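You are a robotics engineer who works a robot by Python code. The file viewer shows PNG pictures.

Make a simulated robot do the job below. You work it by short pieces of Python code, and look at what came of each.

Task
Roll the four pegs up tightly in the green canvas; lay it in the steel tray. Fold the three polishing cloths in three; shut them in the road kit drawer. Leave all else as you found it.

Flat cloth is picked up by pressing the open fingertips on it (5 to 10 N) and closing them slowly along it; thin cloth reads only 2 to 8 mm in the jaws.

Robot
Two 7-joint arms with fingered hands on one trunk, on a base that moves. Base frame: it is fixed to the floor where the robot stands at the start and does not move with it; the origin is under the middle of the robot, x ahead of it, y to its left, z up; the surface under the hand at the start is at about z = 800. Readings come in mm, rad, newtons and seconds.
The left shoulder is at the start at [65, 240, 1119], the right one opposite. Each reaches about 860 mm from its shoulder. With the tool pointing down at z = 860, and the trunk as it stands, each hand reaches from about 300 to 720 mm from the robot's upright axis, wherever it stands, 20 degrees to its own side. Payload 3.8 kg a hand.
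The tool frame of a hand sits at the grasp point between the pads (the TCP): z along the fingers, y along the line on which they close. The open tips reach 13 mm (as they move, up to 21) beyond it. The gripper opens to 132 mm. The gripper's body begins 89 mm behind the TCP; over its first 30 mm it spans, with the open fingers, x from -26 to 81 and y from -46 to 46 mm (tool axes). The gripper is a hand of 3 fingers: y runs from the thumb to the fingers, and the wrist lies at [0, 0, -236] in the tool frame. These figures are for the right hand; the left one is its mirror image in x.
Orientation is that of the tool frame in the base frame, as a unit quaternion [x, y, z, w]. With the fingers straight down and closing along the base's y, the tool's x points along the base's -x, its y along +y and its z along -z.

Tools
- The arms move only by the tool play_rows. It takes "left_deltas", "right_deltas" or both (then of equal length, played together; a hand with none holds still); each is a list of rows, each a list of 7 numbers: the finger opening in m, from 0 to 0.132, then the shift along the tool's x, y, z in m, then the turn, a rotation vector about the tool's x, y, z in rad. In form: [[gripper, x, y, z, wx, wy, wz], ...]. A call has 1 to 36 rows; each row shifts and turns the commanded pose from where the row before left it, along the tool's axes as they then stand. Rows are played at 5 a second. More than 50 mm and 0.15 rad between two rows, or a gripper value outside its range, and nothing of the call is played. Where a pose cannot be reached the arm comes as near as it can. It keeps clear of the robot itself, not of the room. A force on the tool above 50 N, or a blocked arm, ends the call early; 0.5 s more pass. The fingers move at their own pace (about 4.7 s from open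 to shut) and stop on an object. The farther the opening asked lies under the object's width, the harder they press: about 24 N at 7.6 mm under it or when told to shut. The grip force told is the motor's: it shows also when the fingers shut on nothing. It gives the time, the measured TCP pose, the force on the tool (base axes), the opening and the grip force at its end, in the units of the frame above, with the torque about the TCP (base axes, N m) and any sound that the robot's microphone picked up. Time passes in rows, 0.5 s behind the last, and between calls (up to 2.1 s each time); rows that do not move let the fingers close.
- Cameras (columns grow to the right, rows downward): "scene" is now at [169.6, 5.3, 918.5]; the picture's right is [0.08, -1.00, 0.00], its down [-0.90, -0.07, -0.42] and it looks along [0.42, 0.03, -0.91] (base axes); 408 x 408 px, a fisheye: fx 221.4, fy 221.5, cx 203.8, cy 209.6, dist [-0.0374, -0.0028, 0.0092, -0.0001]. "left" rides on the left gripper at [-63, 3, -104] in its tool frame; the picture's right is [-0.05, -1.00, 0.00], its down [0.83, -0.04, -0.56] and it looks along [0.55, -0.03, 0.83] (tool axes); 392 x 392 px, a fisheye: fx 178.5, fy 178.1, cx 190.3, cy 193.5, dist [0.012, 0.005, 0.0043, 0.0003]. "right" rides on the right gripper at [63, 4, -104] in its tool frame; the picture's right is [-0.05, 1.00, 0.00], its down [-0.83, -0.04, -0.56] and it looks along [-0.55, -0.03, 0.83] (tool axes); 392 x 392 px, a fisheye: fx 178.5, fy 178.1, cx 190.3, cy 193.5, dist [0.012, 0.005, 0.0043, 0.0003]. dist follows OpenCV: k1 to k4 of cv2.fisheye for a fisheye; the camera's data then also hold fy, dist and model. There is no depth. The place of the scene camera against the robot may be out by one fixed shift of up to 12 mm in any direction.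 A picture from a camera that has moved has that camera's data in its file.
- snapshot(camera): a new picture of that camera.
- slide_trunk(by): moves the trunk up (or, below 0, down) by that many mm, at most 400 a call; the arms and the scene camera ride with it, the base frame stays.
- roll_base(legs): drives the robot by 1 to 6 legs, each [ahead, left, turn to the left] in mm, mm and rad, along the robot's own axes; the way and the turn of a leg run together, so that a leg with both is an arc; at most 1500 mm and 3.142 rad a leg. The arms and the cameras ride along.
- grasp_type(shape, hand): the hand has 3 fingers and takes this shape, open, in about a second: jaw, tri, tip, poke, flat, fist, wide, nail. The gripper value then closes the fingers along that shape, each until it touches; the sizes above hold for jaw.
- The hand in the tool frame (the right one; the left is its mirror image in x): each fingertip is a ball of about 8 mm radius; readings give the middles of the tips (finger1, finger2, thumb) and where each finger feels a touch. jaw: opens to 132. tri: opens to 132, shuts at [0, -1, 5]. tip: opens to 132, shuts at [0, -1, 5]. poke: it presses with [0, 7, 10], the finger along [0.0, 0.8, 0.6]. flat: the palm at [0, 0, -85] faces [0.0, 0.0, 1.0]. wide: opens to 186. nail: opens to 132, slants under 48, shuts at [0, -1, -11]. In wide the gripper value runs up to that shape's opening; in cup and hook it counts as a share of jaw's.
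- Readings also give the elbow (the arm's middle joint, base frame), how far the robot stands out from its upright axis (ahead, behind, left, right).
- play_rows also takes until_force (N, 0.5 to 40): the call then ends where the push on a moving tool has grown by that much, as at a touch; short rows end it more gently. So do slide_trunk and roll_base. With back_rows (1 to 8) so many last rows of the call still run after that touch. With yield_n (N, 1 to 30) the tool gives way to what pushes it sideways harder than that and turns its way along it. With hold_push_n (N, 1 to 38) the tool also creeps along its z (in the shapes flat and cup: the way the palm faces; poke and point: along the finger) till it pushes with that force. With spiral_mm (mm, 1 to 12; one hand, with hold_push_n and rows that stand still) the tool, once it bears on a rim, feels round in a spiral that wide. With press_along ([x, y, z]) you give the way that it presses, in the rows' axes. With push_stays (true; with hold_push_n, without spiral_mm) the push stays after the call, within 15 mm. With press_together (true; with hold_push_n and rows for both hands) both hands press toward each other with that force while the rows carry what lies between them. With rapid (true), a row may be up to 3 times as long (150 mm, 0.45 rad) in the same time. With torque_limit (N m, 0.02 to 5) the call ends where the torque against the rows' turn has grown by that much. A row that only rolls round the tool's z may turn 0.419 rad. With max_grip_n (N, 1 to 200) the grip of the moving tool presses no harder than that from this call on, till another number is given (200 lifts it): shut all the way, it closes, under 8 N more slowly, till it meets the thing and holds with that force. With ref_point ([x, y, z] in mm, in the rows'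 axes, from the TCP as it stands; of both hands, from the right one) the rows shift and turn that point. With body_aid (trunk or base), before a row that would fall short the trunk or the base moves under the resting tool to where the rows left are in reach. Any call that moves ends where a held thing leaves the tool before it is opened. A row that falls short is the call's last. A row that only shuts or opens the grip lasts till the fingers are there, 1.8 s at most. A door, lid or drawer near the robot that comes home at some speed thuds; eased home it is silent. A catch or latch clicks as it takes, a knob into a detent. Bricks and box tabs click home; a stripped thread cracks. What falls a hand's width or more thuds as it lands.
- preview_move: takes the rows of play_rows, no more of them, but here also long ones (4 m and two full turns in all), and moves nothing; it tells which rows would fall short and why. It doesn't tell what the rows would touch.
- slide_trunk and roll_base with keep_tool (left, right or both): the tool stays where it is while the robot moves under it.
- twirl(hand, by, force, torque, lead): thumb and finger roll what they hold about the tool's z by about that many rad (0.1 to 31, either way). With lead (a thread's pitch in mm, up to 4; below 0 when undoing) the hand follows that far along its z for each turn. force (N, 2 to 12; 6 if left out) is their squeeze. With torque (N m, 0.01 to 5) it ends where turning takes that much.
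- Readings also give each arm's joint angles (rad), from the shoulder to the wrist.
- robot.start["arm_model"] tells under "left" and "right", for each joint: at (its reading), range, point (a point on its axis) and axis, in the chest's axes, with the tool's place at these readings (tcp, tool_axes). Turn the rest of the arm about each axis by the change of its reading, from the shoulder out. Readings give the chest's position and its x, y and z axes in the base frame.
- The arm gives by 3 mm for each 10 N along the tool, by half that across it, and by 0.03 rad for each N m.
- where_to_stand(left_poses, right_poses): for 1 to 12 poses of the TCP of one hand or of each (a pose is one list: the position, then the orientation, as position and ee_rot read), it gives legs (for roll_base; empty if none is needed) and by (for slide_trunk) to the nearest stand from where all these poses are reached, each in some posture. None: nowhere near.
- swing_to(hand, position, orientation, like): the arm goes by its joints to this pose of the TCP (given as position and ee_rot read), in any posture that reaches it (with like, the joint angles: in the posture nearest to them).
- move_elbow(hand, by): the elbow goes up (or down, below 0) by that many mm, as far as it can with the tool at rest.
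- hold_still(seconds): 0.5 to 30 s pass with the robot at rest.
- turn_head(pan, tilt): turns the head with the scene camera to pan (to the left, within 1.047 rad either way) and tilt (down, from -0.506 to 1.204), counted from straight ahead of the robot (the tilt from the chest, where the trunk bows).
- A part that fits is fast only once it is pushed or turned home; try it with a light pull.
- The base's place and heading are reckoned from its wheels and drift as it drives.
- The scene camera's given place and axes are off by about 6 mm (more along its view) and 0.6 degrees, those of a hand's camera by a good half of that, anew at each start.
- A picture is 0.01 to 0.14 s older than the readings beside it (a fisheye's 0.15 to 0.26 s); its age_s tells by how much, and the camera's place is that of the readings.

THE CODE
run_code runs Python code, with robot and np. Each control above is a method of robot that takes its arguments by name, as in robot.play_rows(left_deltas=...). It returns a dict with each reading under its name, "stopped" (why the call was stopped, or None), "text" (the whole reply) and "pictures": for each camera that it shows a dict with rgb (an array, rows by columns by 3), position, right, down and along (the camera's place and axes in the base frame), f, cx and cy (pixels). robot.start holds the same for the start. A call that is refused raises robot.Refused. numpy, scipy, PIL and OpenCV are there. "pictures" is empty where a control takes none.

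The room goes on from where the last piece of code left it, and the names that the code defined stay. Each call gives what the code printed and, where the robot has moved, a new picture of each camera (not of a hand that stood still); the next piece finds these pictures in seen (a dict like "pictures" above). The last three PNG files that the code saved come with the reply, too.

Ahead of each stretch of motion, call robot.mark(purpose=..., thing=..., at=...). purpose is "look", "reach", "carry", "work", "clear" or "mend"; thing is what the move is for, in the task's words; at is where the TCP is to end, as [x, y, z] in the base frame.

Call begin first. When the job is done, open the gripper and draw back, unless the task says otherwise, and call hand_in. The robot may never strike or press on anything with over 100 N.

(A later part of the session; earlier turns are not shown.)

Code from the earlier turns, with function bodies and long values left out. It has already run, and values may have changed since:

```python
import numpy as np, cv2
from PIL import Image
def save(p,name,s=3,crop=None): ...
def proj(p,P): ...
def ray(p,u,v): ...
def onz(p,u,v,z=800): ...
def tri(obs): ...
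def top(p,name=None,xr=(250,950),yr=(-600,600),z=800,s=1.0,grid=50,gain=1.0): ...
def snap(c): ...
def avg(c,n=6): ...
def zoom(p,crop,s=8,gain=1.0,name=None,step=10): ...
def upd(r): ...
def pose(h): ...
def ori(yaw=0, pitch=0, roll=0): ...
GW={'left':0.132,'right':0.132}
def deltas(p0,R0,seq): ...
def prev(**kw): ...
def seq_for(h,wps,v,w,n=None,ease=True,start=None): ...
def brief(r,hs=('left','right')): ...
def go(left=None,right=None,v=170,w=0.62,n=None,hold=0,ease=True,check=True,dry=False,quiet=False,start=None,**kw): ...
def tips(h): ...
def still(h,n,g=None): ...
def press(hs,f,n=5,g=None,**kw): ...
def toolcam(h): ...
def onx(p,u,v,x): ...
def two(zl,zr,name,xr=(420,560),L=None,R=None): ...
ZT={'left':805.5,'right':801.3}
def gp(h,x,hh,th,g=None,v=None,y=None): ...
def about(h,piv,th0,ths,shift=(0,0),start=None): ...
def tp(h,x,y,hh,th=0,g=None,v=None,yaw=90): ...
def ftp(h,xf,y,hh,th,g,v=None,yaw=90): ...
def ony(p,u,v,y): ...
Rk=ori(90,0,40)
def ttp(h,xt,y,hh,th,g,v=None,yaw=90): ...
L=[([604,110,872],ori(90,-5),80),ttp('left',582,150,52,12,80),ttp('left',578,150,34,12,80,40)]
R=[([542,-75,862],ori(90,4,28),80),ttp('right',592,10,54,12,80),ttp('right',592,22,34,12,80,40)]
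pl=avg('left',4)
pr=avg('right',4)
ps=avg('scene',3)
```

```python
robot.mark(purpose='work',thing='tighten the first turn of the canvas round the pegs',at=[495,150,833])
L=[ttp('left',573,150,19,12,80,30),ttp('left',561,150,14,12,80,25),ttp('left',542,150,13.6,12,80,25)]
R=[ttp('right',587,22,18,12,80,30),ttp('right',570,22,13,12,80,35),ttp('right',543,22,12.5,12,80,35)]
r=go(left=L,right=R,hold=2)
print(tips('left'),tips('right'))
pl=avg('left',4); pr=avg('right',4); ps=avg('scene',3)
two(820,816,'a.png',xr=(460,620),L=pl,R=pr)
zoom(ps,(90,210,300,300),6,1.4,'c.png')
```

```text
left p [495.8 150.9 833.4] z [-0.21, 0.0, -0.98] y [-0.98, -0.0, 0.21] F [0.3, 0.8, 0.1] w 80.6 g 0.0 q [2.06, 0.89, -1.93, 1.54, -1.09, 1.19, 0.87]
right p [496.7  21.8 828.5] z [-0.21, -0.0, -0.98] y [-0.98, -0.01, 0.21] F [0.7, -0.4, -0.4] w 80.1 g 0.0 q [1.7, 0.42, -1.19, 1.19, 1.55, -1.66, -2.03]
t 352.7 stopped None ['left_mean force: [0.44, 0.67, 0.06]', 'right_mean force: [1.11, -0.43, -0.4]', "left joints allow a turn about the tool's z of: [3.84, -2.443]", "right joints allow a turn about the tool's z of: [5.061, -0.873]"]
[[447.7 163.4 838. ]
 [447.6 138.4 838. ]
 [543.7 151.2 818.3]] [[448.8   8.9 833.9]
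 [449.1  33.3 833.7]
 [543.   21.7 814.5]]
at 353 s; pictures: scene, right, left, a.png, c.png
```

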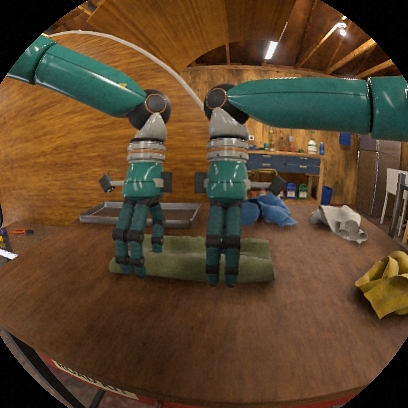

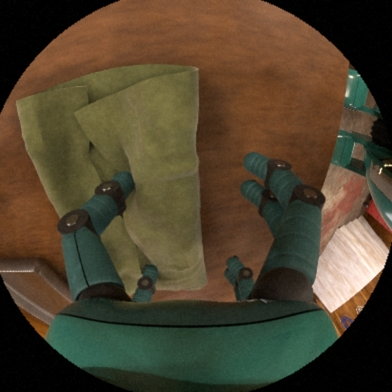

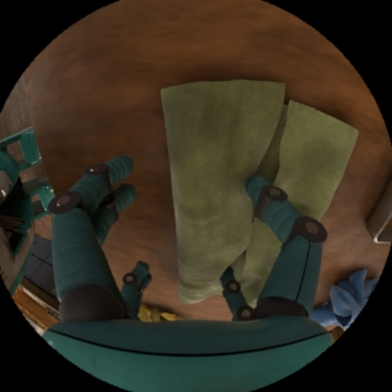

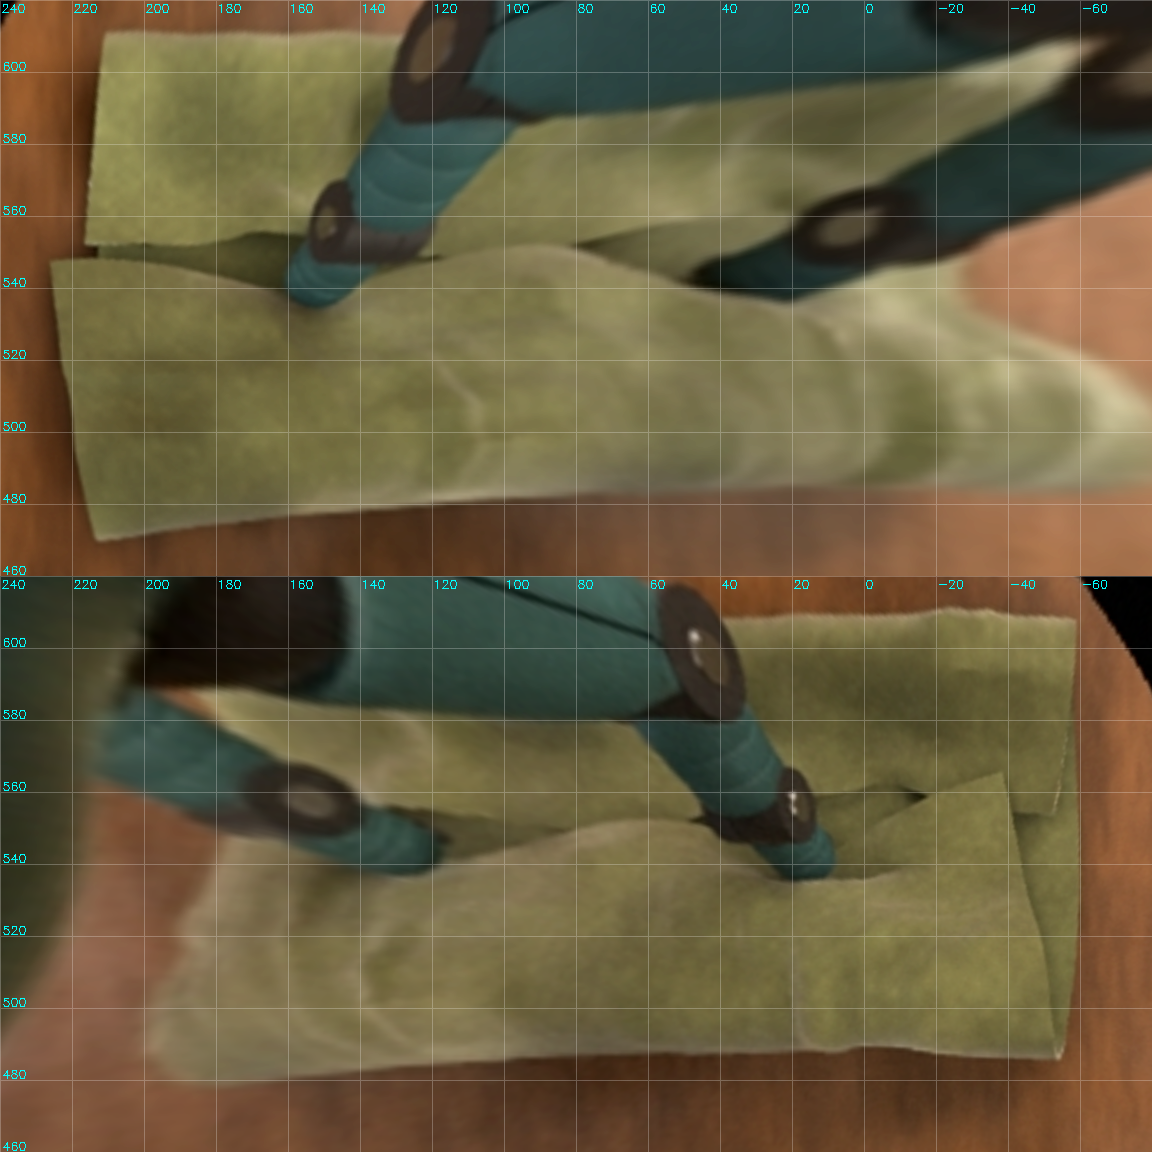

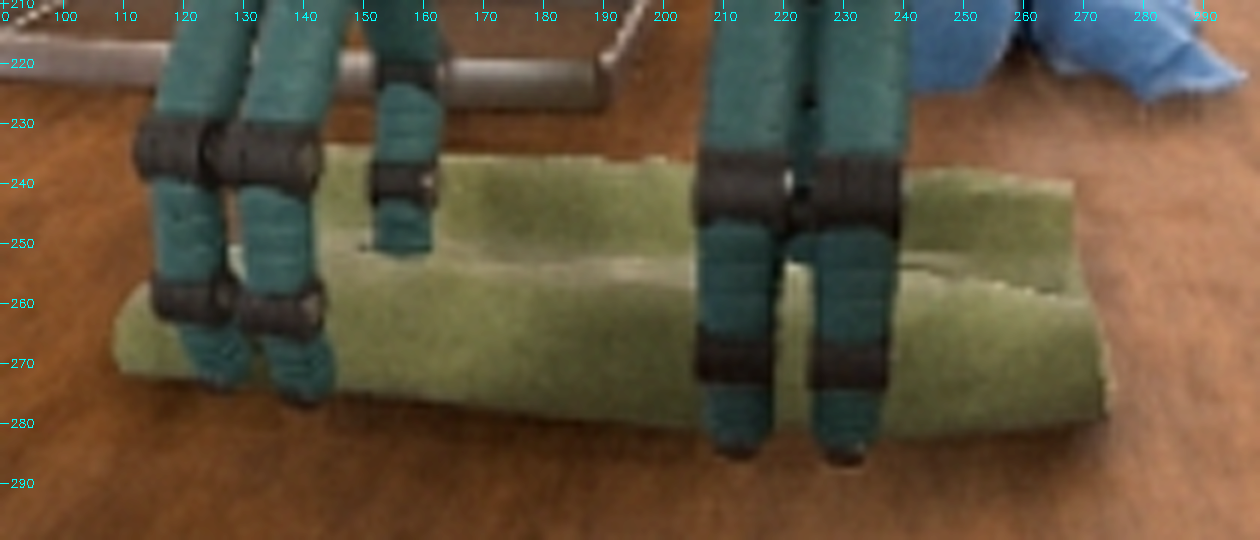

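```python
r=go(left=[ttp('left',519,150,13.6,12,80,25)],right=[ttp('right',523,22,12.5,12,80,25)],hold=2)
print(tips('left'),tips('right'))
pl=avg('left',4); pr=avg('right',4); ps=avg('scene',3)
two(820,816,'a.png',xr=(450,620),L=pl,R=pr)
zoom(ps,(90,210,300,300),6,1.4,'c.png')
```

```text
left p [472.6 149.6 833.1] z [-0.2, -0.01, -0.98] y [-0.98, 0.0, 0.2] F [0.7, 0.9, 0.2] w 80.4 g 0.0 q [2.1, 0.93, -1.97, 1.66, -1.1, 1.14, 0.93]
right p [476.   22.3 828.8] z [-0.21, -0.0, -0.98] y [-0.98, 0.0, 0.21] F [0.9, -0.7, -0.6] w 79.8 g 0.0 q [1.69, 0.45, -1.18, 1.31, 1.55, -1.66, -1.94]
t 354.6 stopped None ['left_mean force: [0.75, 0.93, 0.36]', 'right_mean force: [1.26, -0.59, -0.15]', "left joints allow a turn about the tool's z of: [4.014, -2.443]", "right joints allow a turn about the tool's z of: [4.887, -1.047]"]
[[424.5 162.3 837.5]
 [424.4 137.3 837.6]
 [520.  149.3 819.4]] [[428.    9.8 834.1]
 [428.5  34.2 833.9]
 [522.3  21.8 814.9]]
at 355 s; pictures: scene, right, left, a.png, c.png
```

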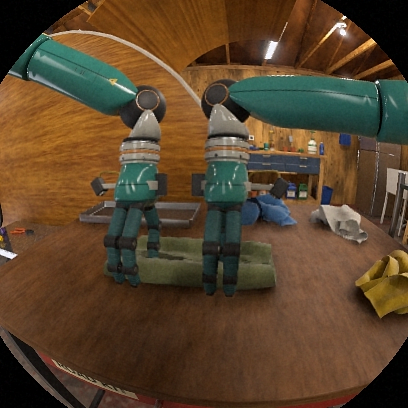

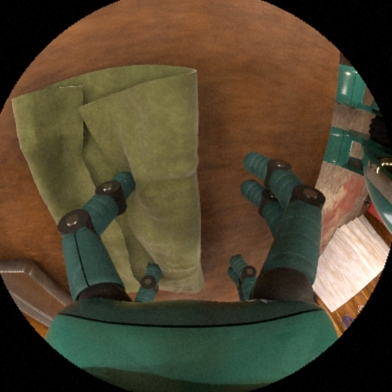

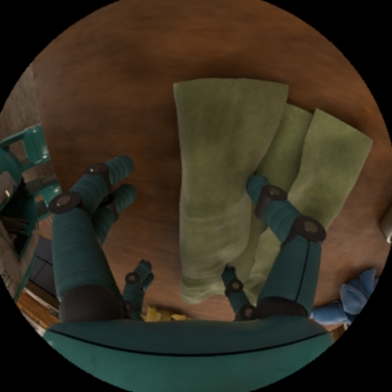

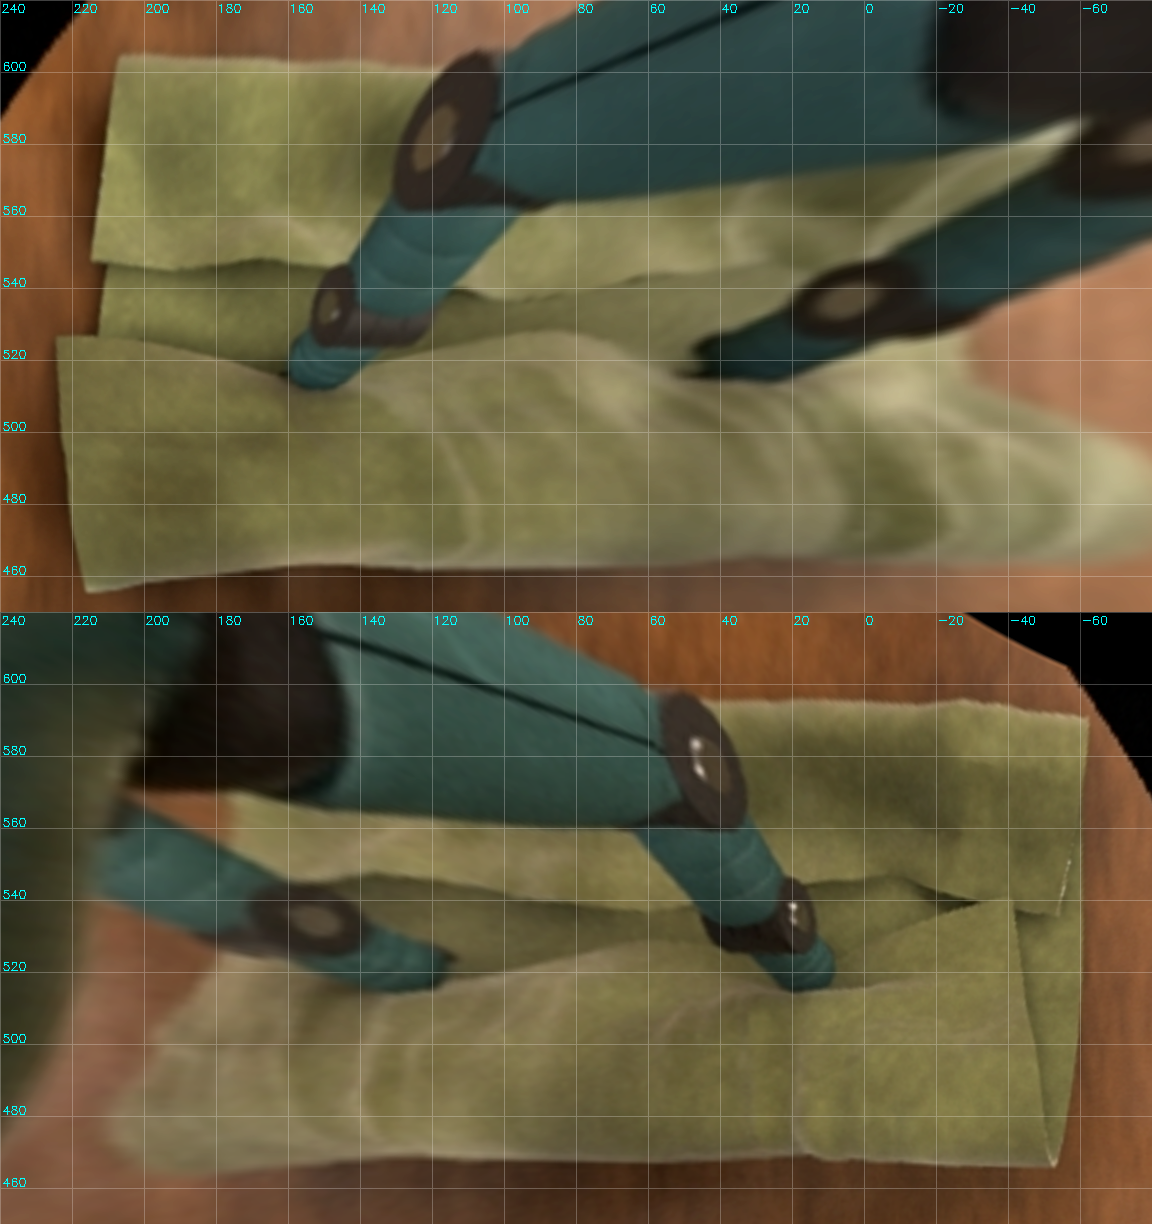

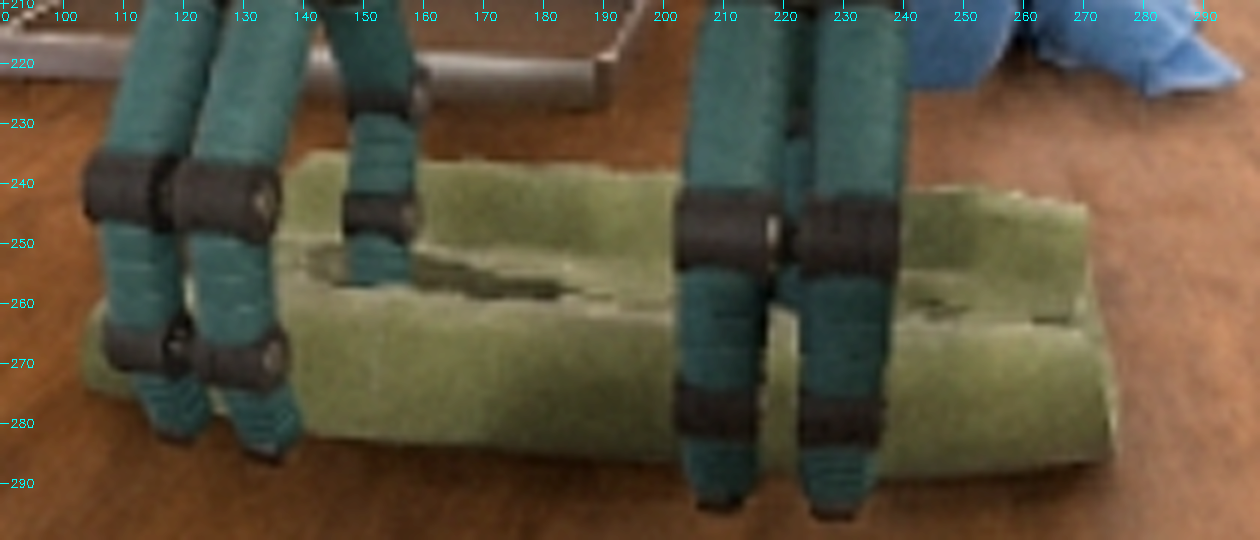

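```python
robot.mark(purpose='reach',thing='the far hem of the green canvas',at=[573,150,836])
L=[ttp('left',529,150,17,12,60,35),ttp('left',540,150,42,10,40,50),ftp('left',520,150,54,3,27,90),ftp('left',551,150,30,0,27,70)]
R=[ttp('right',532,22,16,12,60,35),ttp('right',543,22,42,10,40,50),ftp('right',520,22,54,3,27,90),ftp('right',548,22,29,0,27,70)]
r=go(left=L,right=R,hold=2)
print(tips('left'),tips('right'))
pl=avg('left',4); pr=avg('right',4); ps=avg('scene',3)
two(812,808,'a.png',xr=(450,630),L=pl,R=pr)
zoom(ps,(90,210,300,300),6,1.4,'c.png')
```

```text
left p [572.3 149.9 839.9] z [-0.01, 0.0, -1.0] y [-1.0, -0.0, 0.01] F [0.1, 0.2, 0.0] w 25.2 g 0.0 q [2.07, 0.84, -1.94, 1.4, -1.19, 1.11, 0.84]
right p [569.8  21.6 834.7] z [0.0, 0.0, -1.0] y [-1.0, -0.0, -0.0] F [0.3, -0.3, -0.2] w 26.0 g 0.1 q [1.76, 0.4, -1.23, 1.07, 1.42, -1.53, -2.11]
t 357.7 stopped None ['left_mean force: [0.1, 0.2, 0.07]', 'right_mean force: [0.18, -0.28, -0.51]', "left joints allow a turn about the tool's z of: [3.84, -2.443]", "right joints allow a turn about the tool's z of: [5.236, -0.873]"]
[[550.7 162.2 834.2]
 [551.  137.8 834.7]
 [593.9 149.3 836.3]] [[547.5   9.8 828.2]
 [548.2  33.3 828.9]
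 [592.4  22.1 831.4]]
at 358 s; pictures: scene, right, left, a.png, c.png
```

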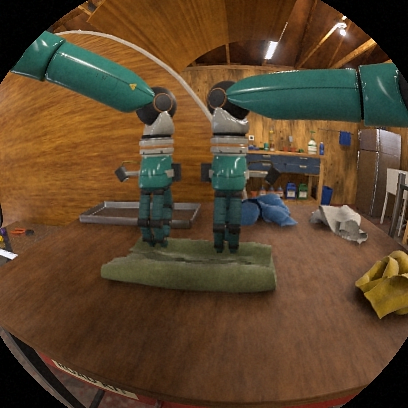

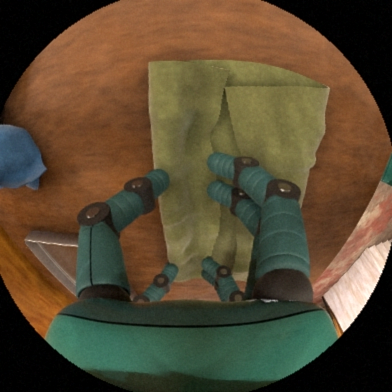

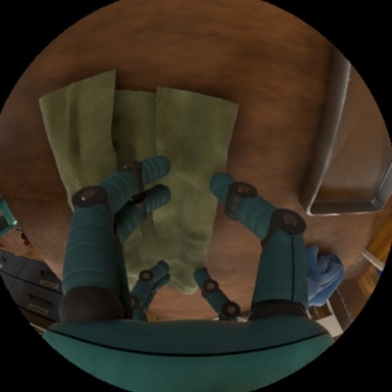

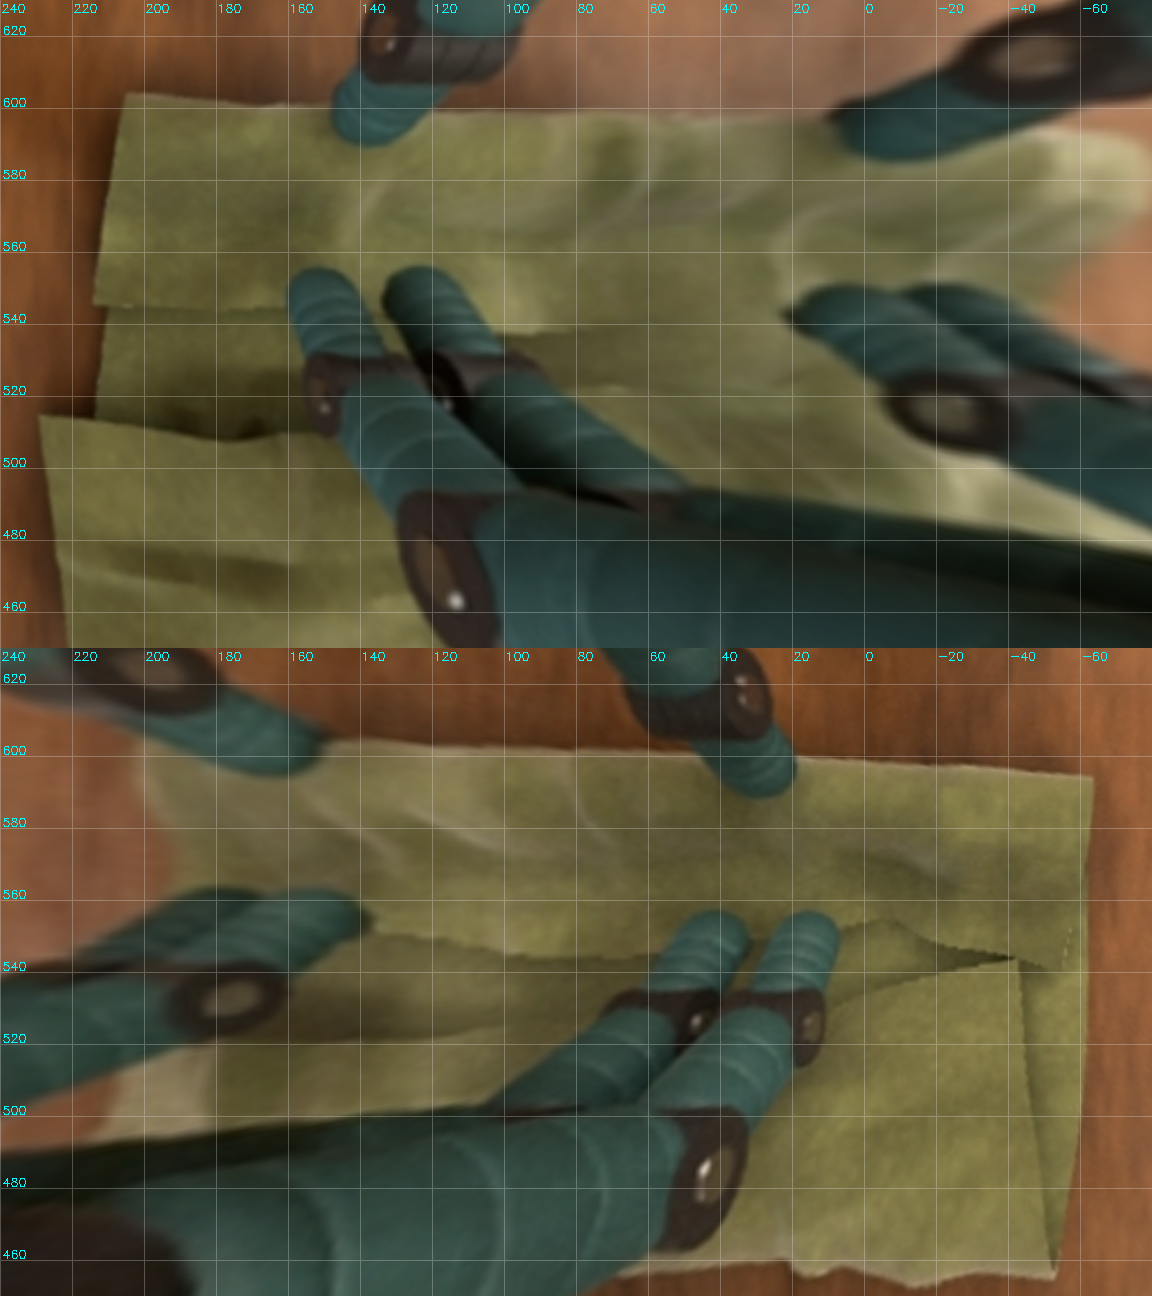

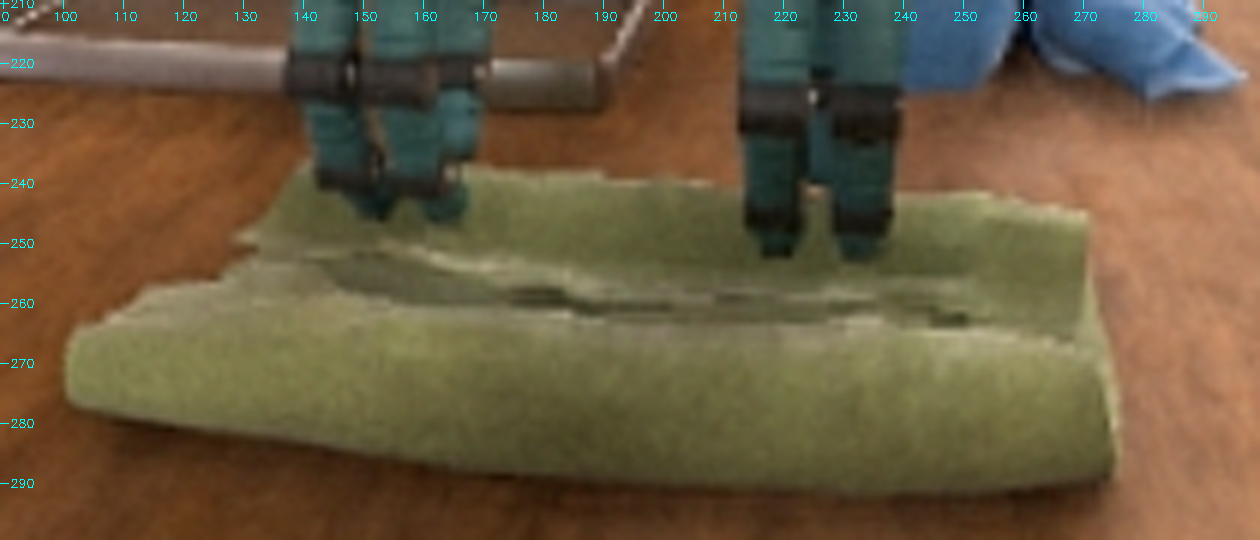

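```python
robot.mark(purpose='work',thing='pinch up the far hem of the green canvas',at=[577,150,820])
r=go(left=[([570.5,150,825],ori(90,-0.3),26)],right=[([574,22,819.5],ori(90,0.3),25)],v=40,quiet=True)
r=press(('left','right'),7,7)
pl=avg('left',2); pr=avg('right',2)
a=zoom(pl,(100,70,270,260),3.6,1.5); b=zoom(pr,(110,50,280,240),3.6,1.1)
Image.fromarray(np.hstack([a,b])).save('a.png')
rl=[[g,0,s,0,w,0,0] for g,s,w in ((0.021,-0.0025,0),(0.016,-0.0025,0),(0.012,-0.002,0),(0.012,0,0),(0,0,0),(0,0,0))]
rr=[[g,0,s,0,w,0,0] for g,s,w in ((0.020,-0.002,-0.005),(0.016,-0.002,-0.01),(0.012,-0.002,-0.02),(0.012,0,-0.01),(0,0,0),(0,0,0))]
r=upd(robot.play_rows(left_deltas=rl,right_deltas=rr,hold_push_n=7,max_grip_n=10)); brief(r); GW['left']=GW['right']=0
print(tips('left'),tips('right'))
pl=avg('left',3); pr=avg('right',3)
a=zoom(pl,(100,70,270,260),3.6,1.5); b=zoom(pr,(110,50,280,240),3.6,1.1)
Image.fromarray(np.hstack([a,b])).save('b.png')
```

```text
left p [570.2 149.7 820.9] z [0.0, 0.0, -1.0] y [-1.0, 0.0, 0.0] F [-1.6, 0.8, 6.5] w 27.2 g 0.0 q [2.04, 0.83, -1.94, 1.39, -1.21, 1.07, 0.85]
right p [573.2  22.1 816.1] z [-0.01, 0.0, -1.0] y [-1.0, -0.0, 0.01] F [0.2, -1.5, 5.5] w 26.0 g 0.0 q [1.74, 0.37, -1.23, 1.0, 1.4, -1.51, -2.15]
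t 360.8 stopped None ['left_mean force: [-0.82, 0.71, 5.6]', 'right_mean force: [-0.03, -1.25, 5.46]', "left joints allow a turn about the tool's z of: [3.84, -2.443]", "right joints allow a turn about the tool's z of: [5.236, -0.873]"]
left p [576.7 149.4 819.1] z [0.0, 0.0, -1.0] y [-1.0, 0.0, -0.0] F [-1.7, 0.8, 8.2] w 10.1 g 9.0 q [2.03, 0.82, -1.94, 1.36, -1.21, 1.08, 0.83]
right p [578.7  22.7 814.2] z [-0.05, 0.0, -1.0] y [-1.0, -0.0, 0.05] F [-1.9, -0.3, 9.1] w 9.2 g 10.0 q [1.76, 0.32, -1.22, 0.87, 1.44, -1.53, -2.23]
t 362.8 stopped None ['left_mean force: [-1.91, 0.69, 8.0]', 'right_mean force: [-1.87, -0.18, 8.08]', "left joints allow a turn about the tool's z of: [3.84, -2.443]", "right joints allow a turn about the tool's z of: [5.236, -0.698]"]
[[567.4 161.  816.4]
 [567.7 137.4 816.1]
 [583.3 149.8 817.7]] [[567.   11.1 810.9]
 [569.4  34.4 810. ]
 [587.   22.9 812.5]]
at 363 s; pictures: scene, right, left, a.png, b.png
```

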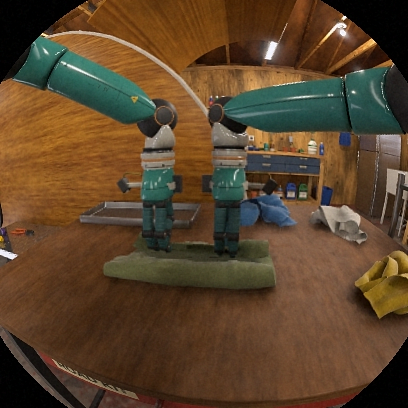

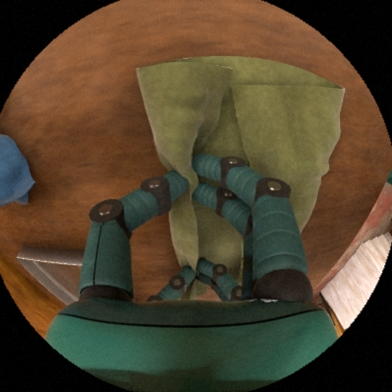

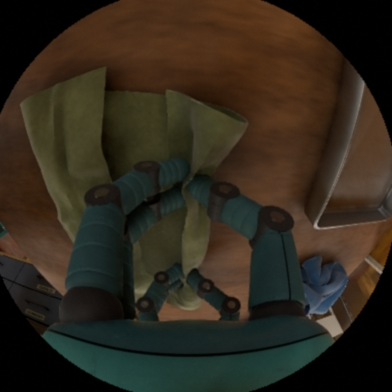

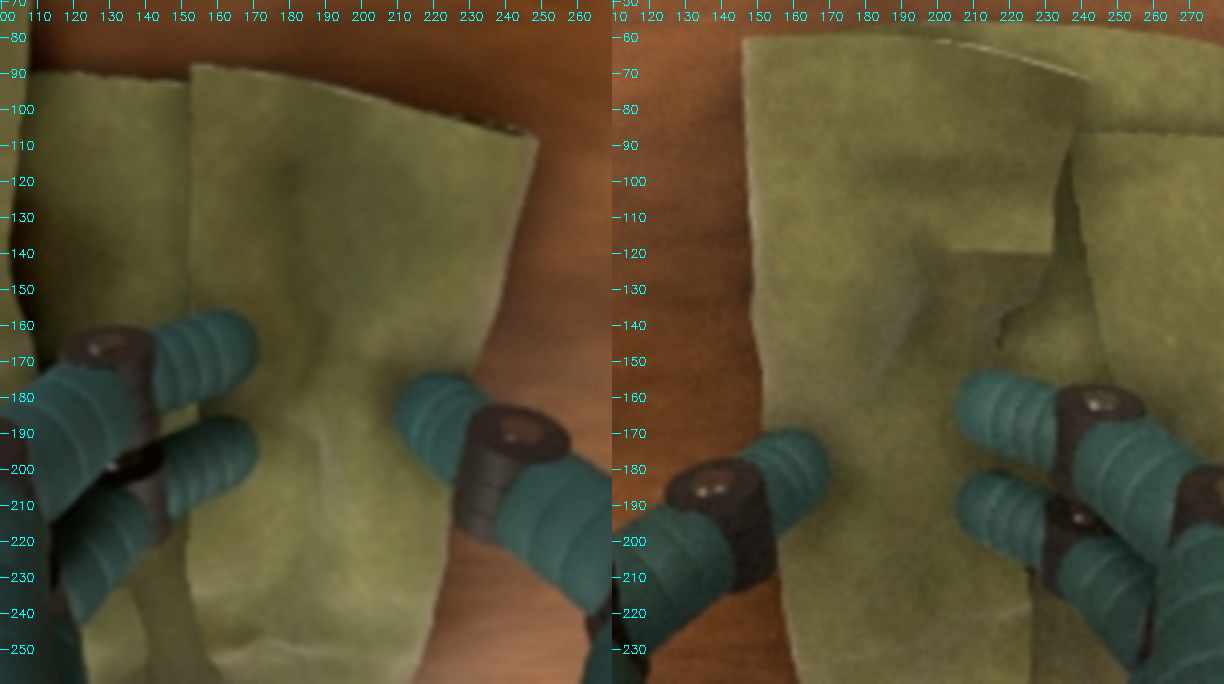

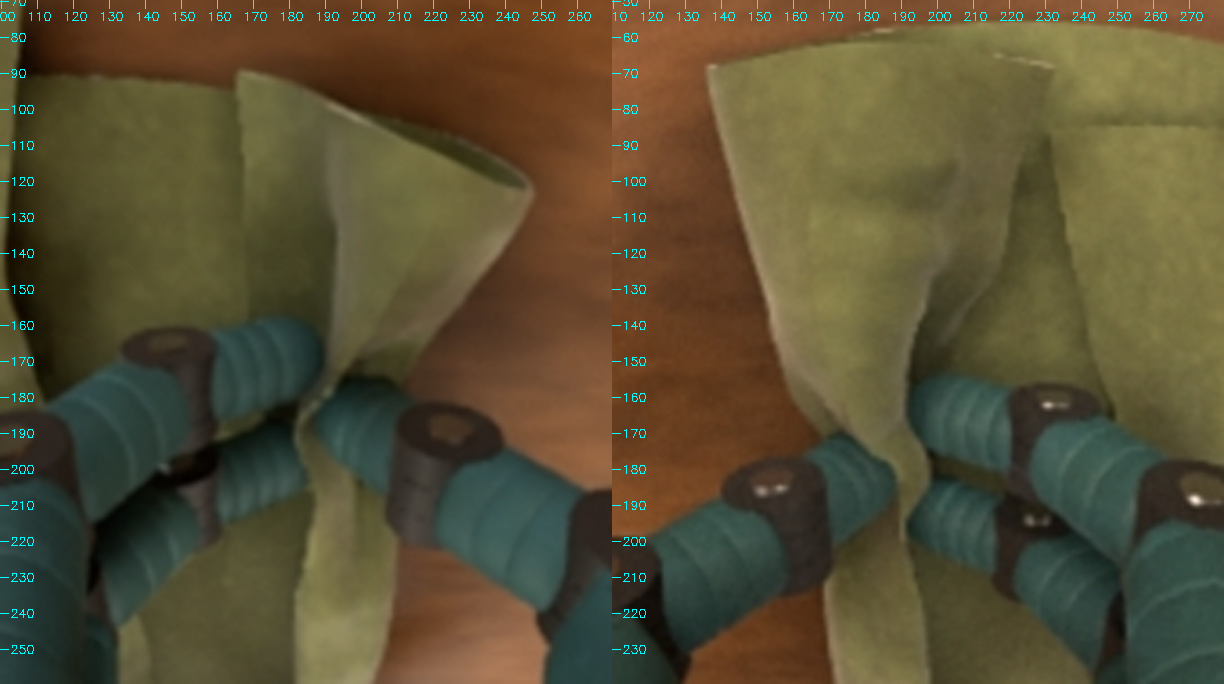

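```python
robot.mark(purpose='work',thing='wrap the outer part of the canvas over the pegs',at=[560,150,880])
L=[tp('left',x,149.5,hh+2,th) for x,hh,th in [(574,30,0),(566,55,0),(556,75,0)]]
R=[tp('right',x,22.5,hh,th) for x,hh,th in [(575,30,2),(566,55,1),(556,75,0)]]
r=go(left=L,right=R,v=80,hold=1)
print(tips('left'),tips('right'))
pl=avg('left',3); pr=avg('right',3); ps=avg('scene',4)
a=zoom(pl,(100,60,290,300),3.6,1.5); b=zoom(pr,(100,50,290,290),3.6,1.1)
Image.fromarray(np.hstack([a,b])).save('b.png')
zoom(ps,(90,190,300,300),6,1.4,'c.png')
```

```text
left p [557.5 150.3 883.8] z [0.0, 0.0, -1.0] y [-1.0, 0.0, -0.0] F [0.0, -1.2, -0.1] w 4.2 g 9.9 q [2.15, 0.92, -1.91, 1.5, -1.19, 1.16, 0.89]
right p [558.   22.6 876.5] z [-0.01, 0.0, -1.0] y [-1.0, 0.0, 0.01] F [0.1, 0.9, -0.9] w 3.4 g 10.2 q [1.8, 0.44, -1.17, 1.15, 1.44, -1.62, -2.06]
t 364.7 stopped None ["left joints allow a turn about the tool's z of: [3.84, -2.443]", "right joints allow a turn about the tool's z of: [5.061, -0.873]"]
[[551.3 162.4 881.1]
 [550.7 138.5 879.9]
 [563.1 150.2 881.8]] [[551.6  10.7 872.6]
 [550.6  34.6 872.7]
 [564.5  23.  874.4]]
at 365 s; pictures: scene, right, left, b.png, c.png
```

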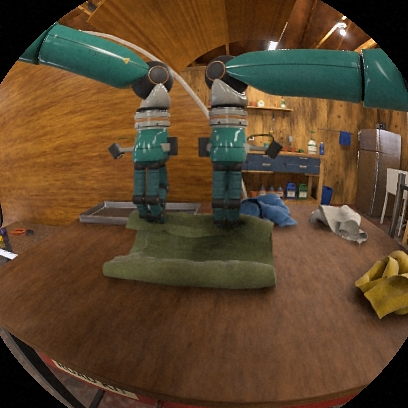

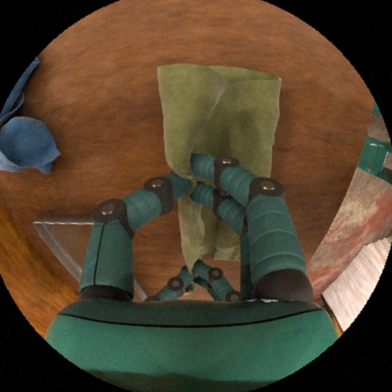

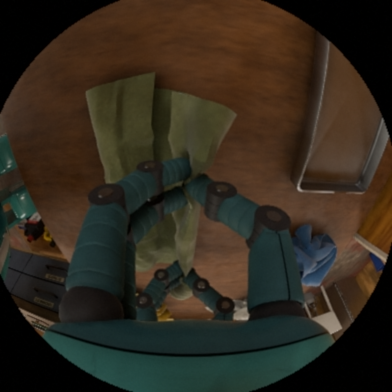

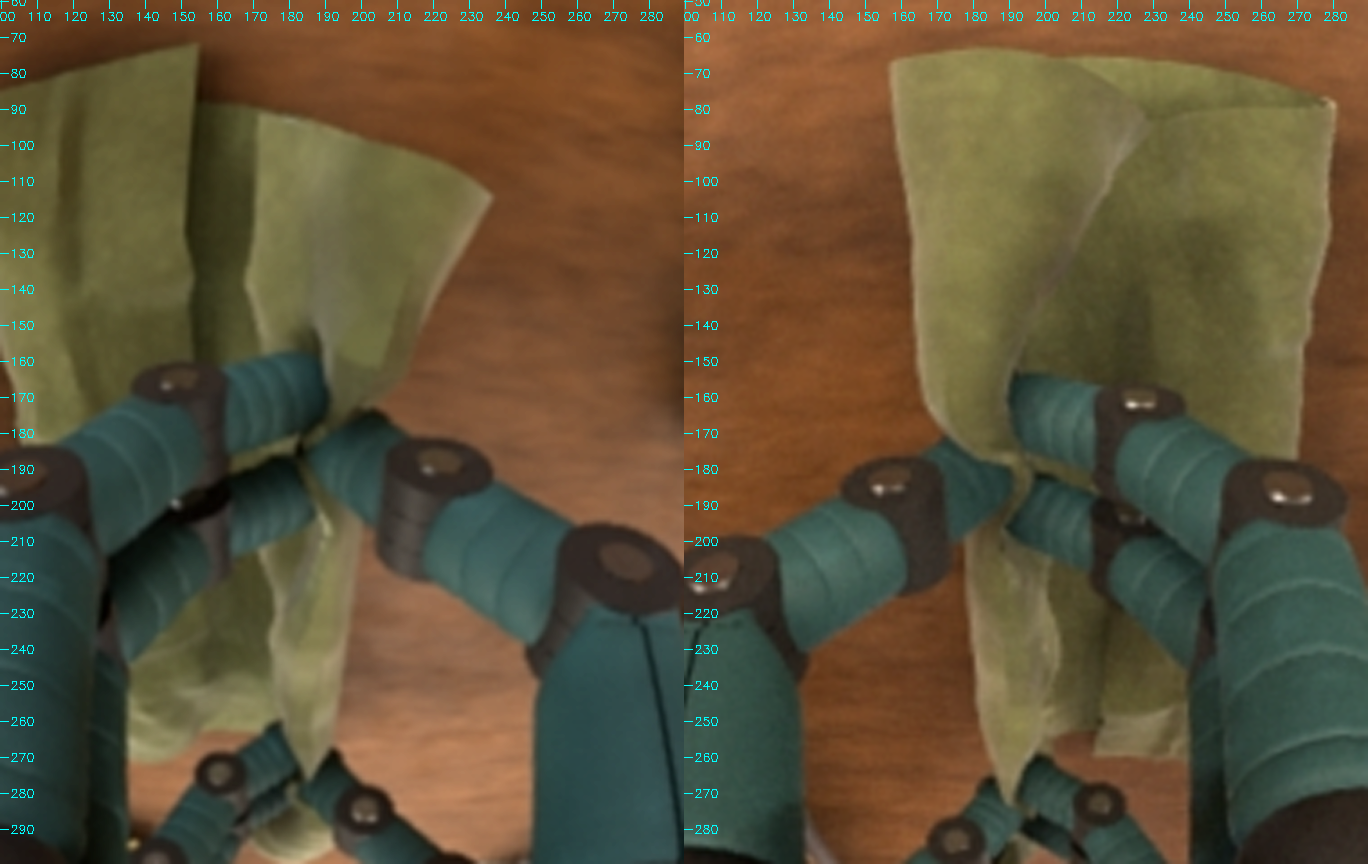

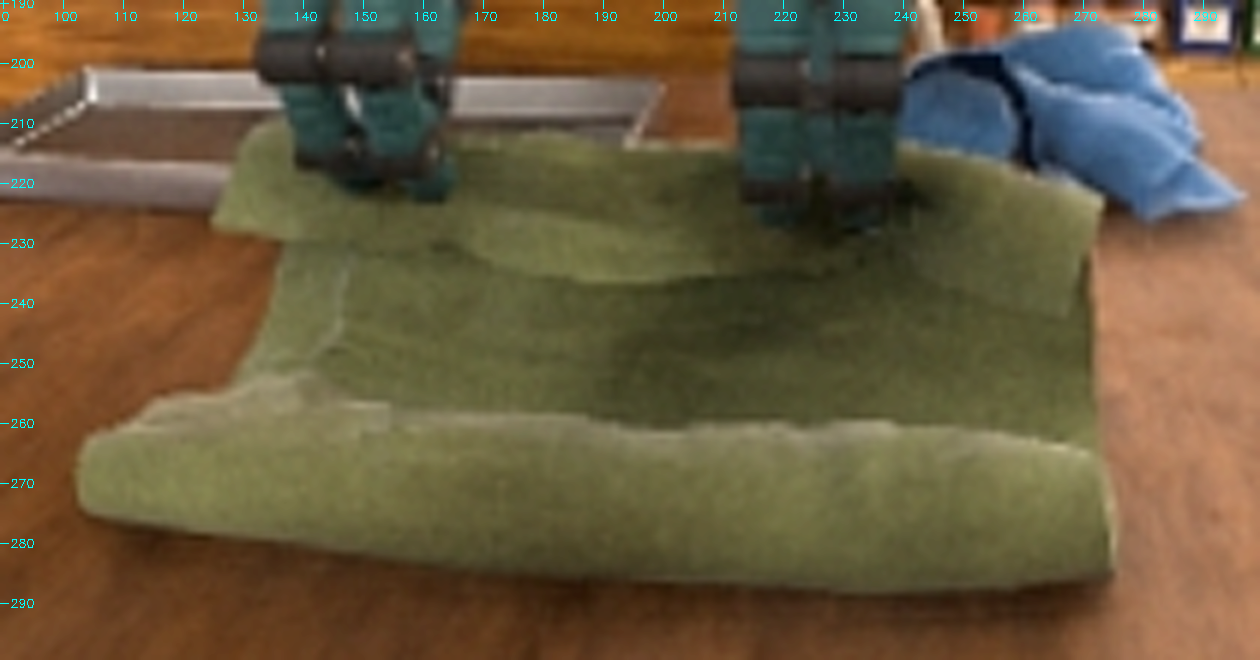

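```python
L=[tp('left',x,149.5,hh+2,0) for x,hh in [(538,96),(514,110)]]
R=[tp('right',x,22.5,hh+2,0) for x,hh in [(539,96),(516,110)]]
r=go(left=L,right=R,v=70,hold=2)
print(tips('left'),tips('right'))
pl=avg('left',3); pr=avg('right',3); ps=avg('scene',4)
a=zoom(pl,(100,60,290,300),3.6,1.5); b=zoom(pr,(100,50,290,290),3.6,1.1)
Image.fromarray(np.hstack([a,b])).save('b.png')
zoom(ps,(90,180,300,300),6,1.4,'c.png')
```

```text
left p [513.8 149.7 921.7] z [-0.0, -0.01, -1.0] y [-1.0, 0.0, 0.0] F [0.2, -0.5, 0.0] w 4.2 g 10.0 q [2.24, 1.02, -1.91, 1.7, -1.18, 1.18, 0.99]
right p [515.2  22.7 917.2] z [0.0, 0.0, -1.0] y [-1.0, 0.0, -0.0] F [0.2, 0.8, -0.9] w 2.2 g 9.9 q [1.83, 0.52, -1.15, 1.39, 1.5, -1.68, -1.89]
t 366.7 stopped None ['left_mean force: [0.19, -0.54, -0.16]', 'right_mean force: [0.39, 0.5, -0.77]', "left joints allow a turn about the tool's z of: [4.014, -2.269]", "right joints allow a turn about the tool's z of: [4.887, -1.047]"]
[[507.6 161.8 918.9]
 [507.  137.9 918. ]
 [519.4 149.6 919.7]] [[508.4  10.8 912.7]
 [507.8  34.7 913.4]
 [521.7  23.1 915.1]]
at 367 s; pictures: scene, right, left, b.png, c.png
```

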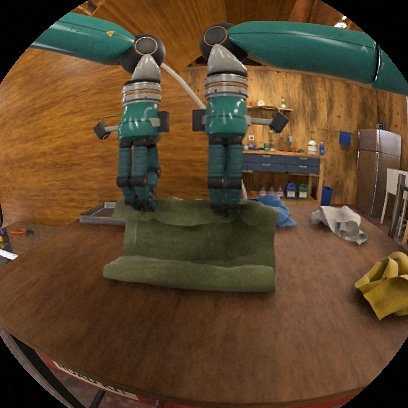

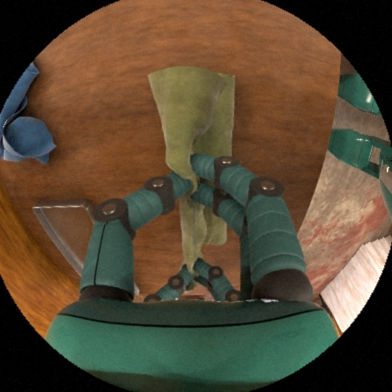

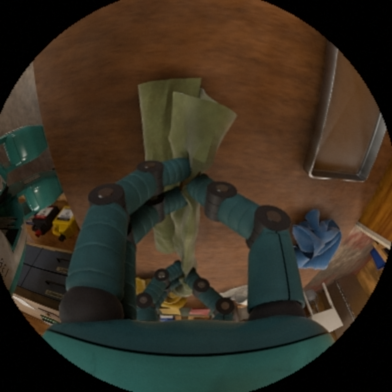

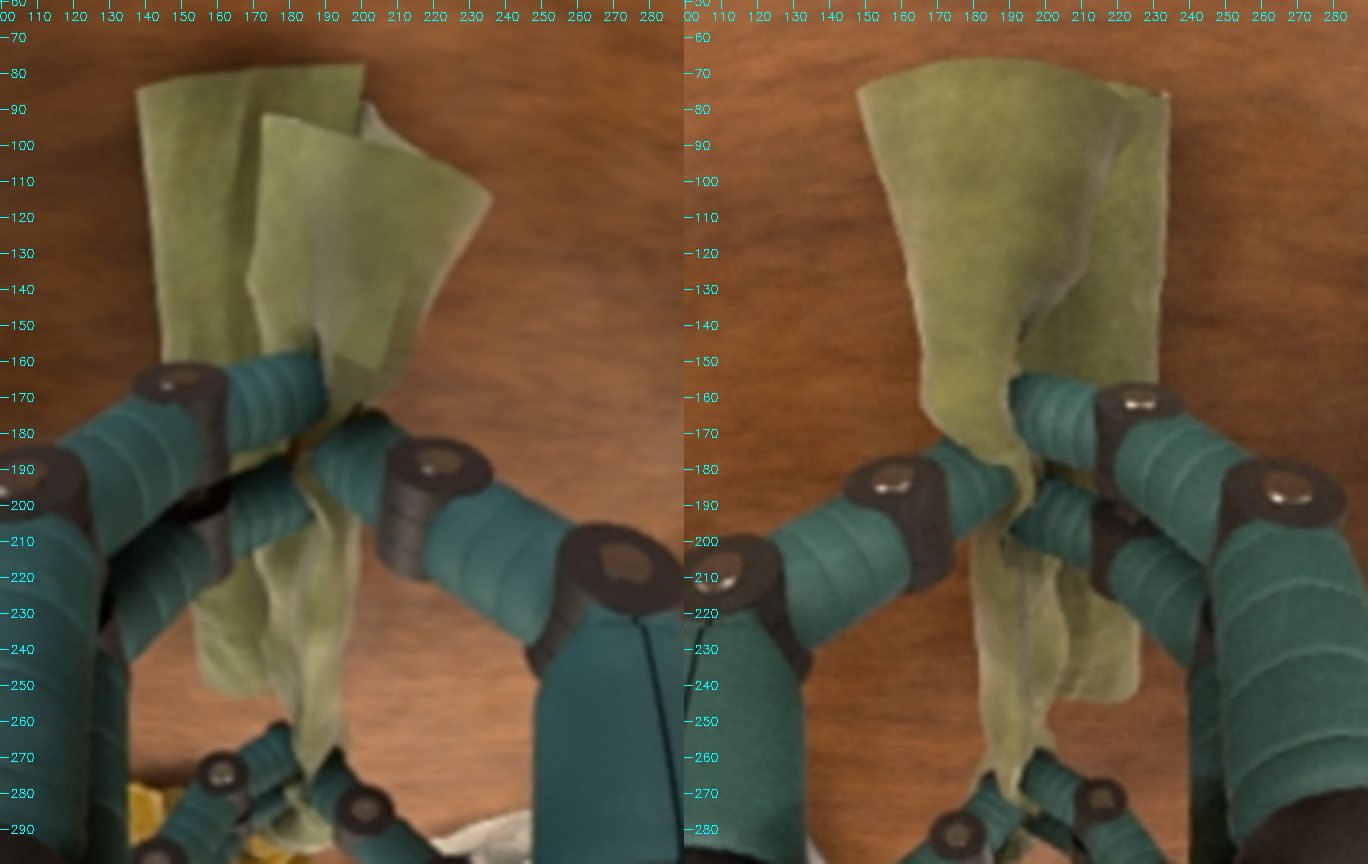

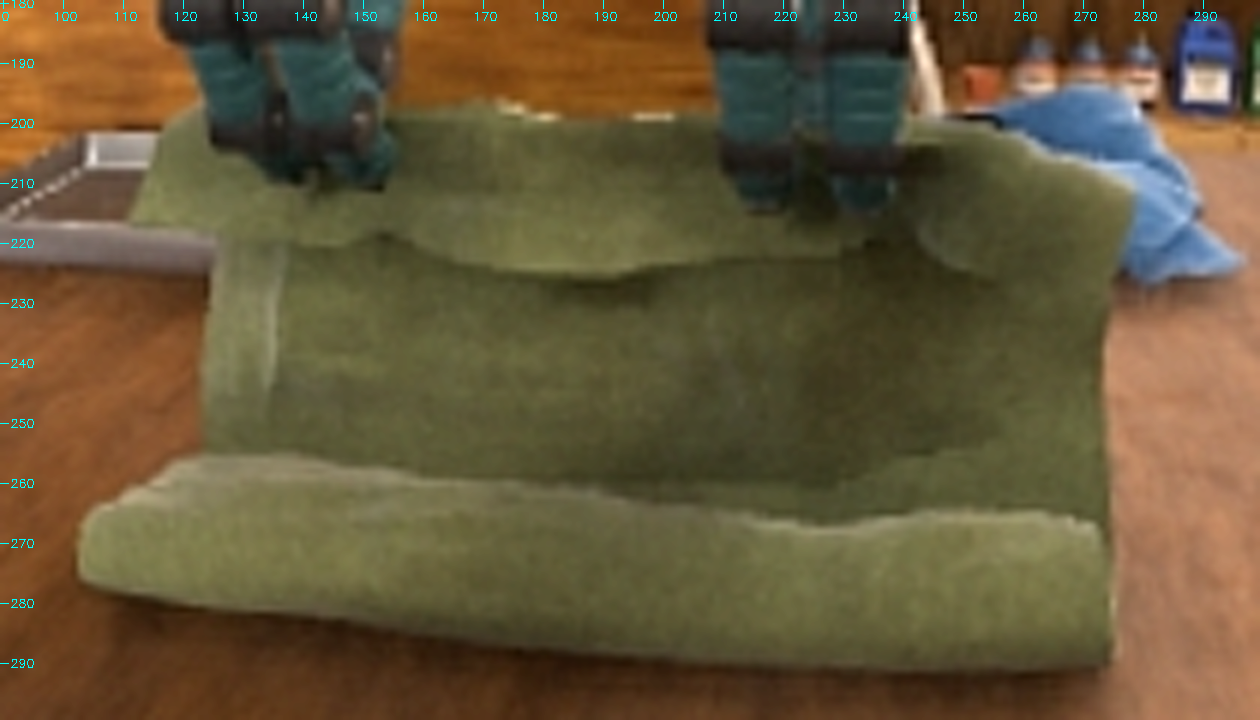

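```python
robot.mark(purpose='work',thing='wrap the outer part of the canvas over the pegs',at=[423,150,825])
path=[(487,109,0),(463,99,-3),(443,83,-6),(429,66,-8),(420,44,-8),(420,27,-6),(423,15,-4)]
L=[tp('left',x-1,149.5,hh+2,th) for x,hh,th in path]
R=[tp('right',x+1,22.5,hh+1,th) for x,hh,th in path]
r=go(left=L,right=R,v=85,hold=1)
print(tips('left'),tips('right'))
pl=avg('left',3); pr=avg('right',3); ps=avg('scene',4)
two(820,816,'a.png',xr=(380,550),L=pl,R=pr)
zoom(ps,(70,220,290,345),6,1.4,'c.png')
```

```text
left p [422.4 149.2 826.4] z [0.07, 0.0, -1.0] y [-1.0, -0.0, -0.07] F [0.1, -0.8, 0.2] w 2.8 g 10.3 q [2.18, 1.04, -2.06, 2.12, -1.6, 0.92, 1.47]
right p [423.2  22.5 821.8] z [0.07, -0.0, -1.0] y [-1.0, -0.0, -0.07] F [0.2, 0.3, -0.2] w 2.2 g 10.0 q [1.66, 0.55, -1.27, 1.81, 1.29, -1.58, -1.55]
t 369.6 stopped None ["left joints allow a turn about the tool's z of: [4.363, -1.396]", "right joints allow a turn about the tool's z of: [4.712, -1.396]"]
[[415.4 160.7 821.4]
 [414.8 137.  822.9]
 [427.6 148.7 825.2]] [[416.7  10.6 816.8]
 [416.1  34.5 817.5]
 [429.8  22.9 820.2]]
at 370 s; pictures: scene, right, left, a.png, c.png
```

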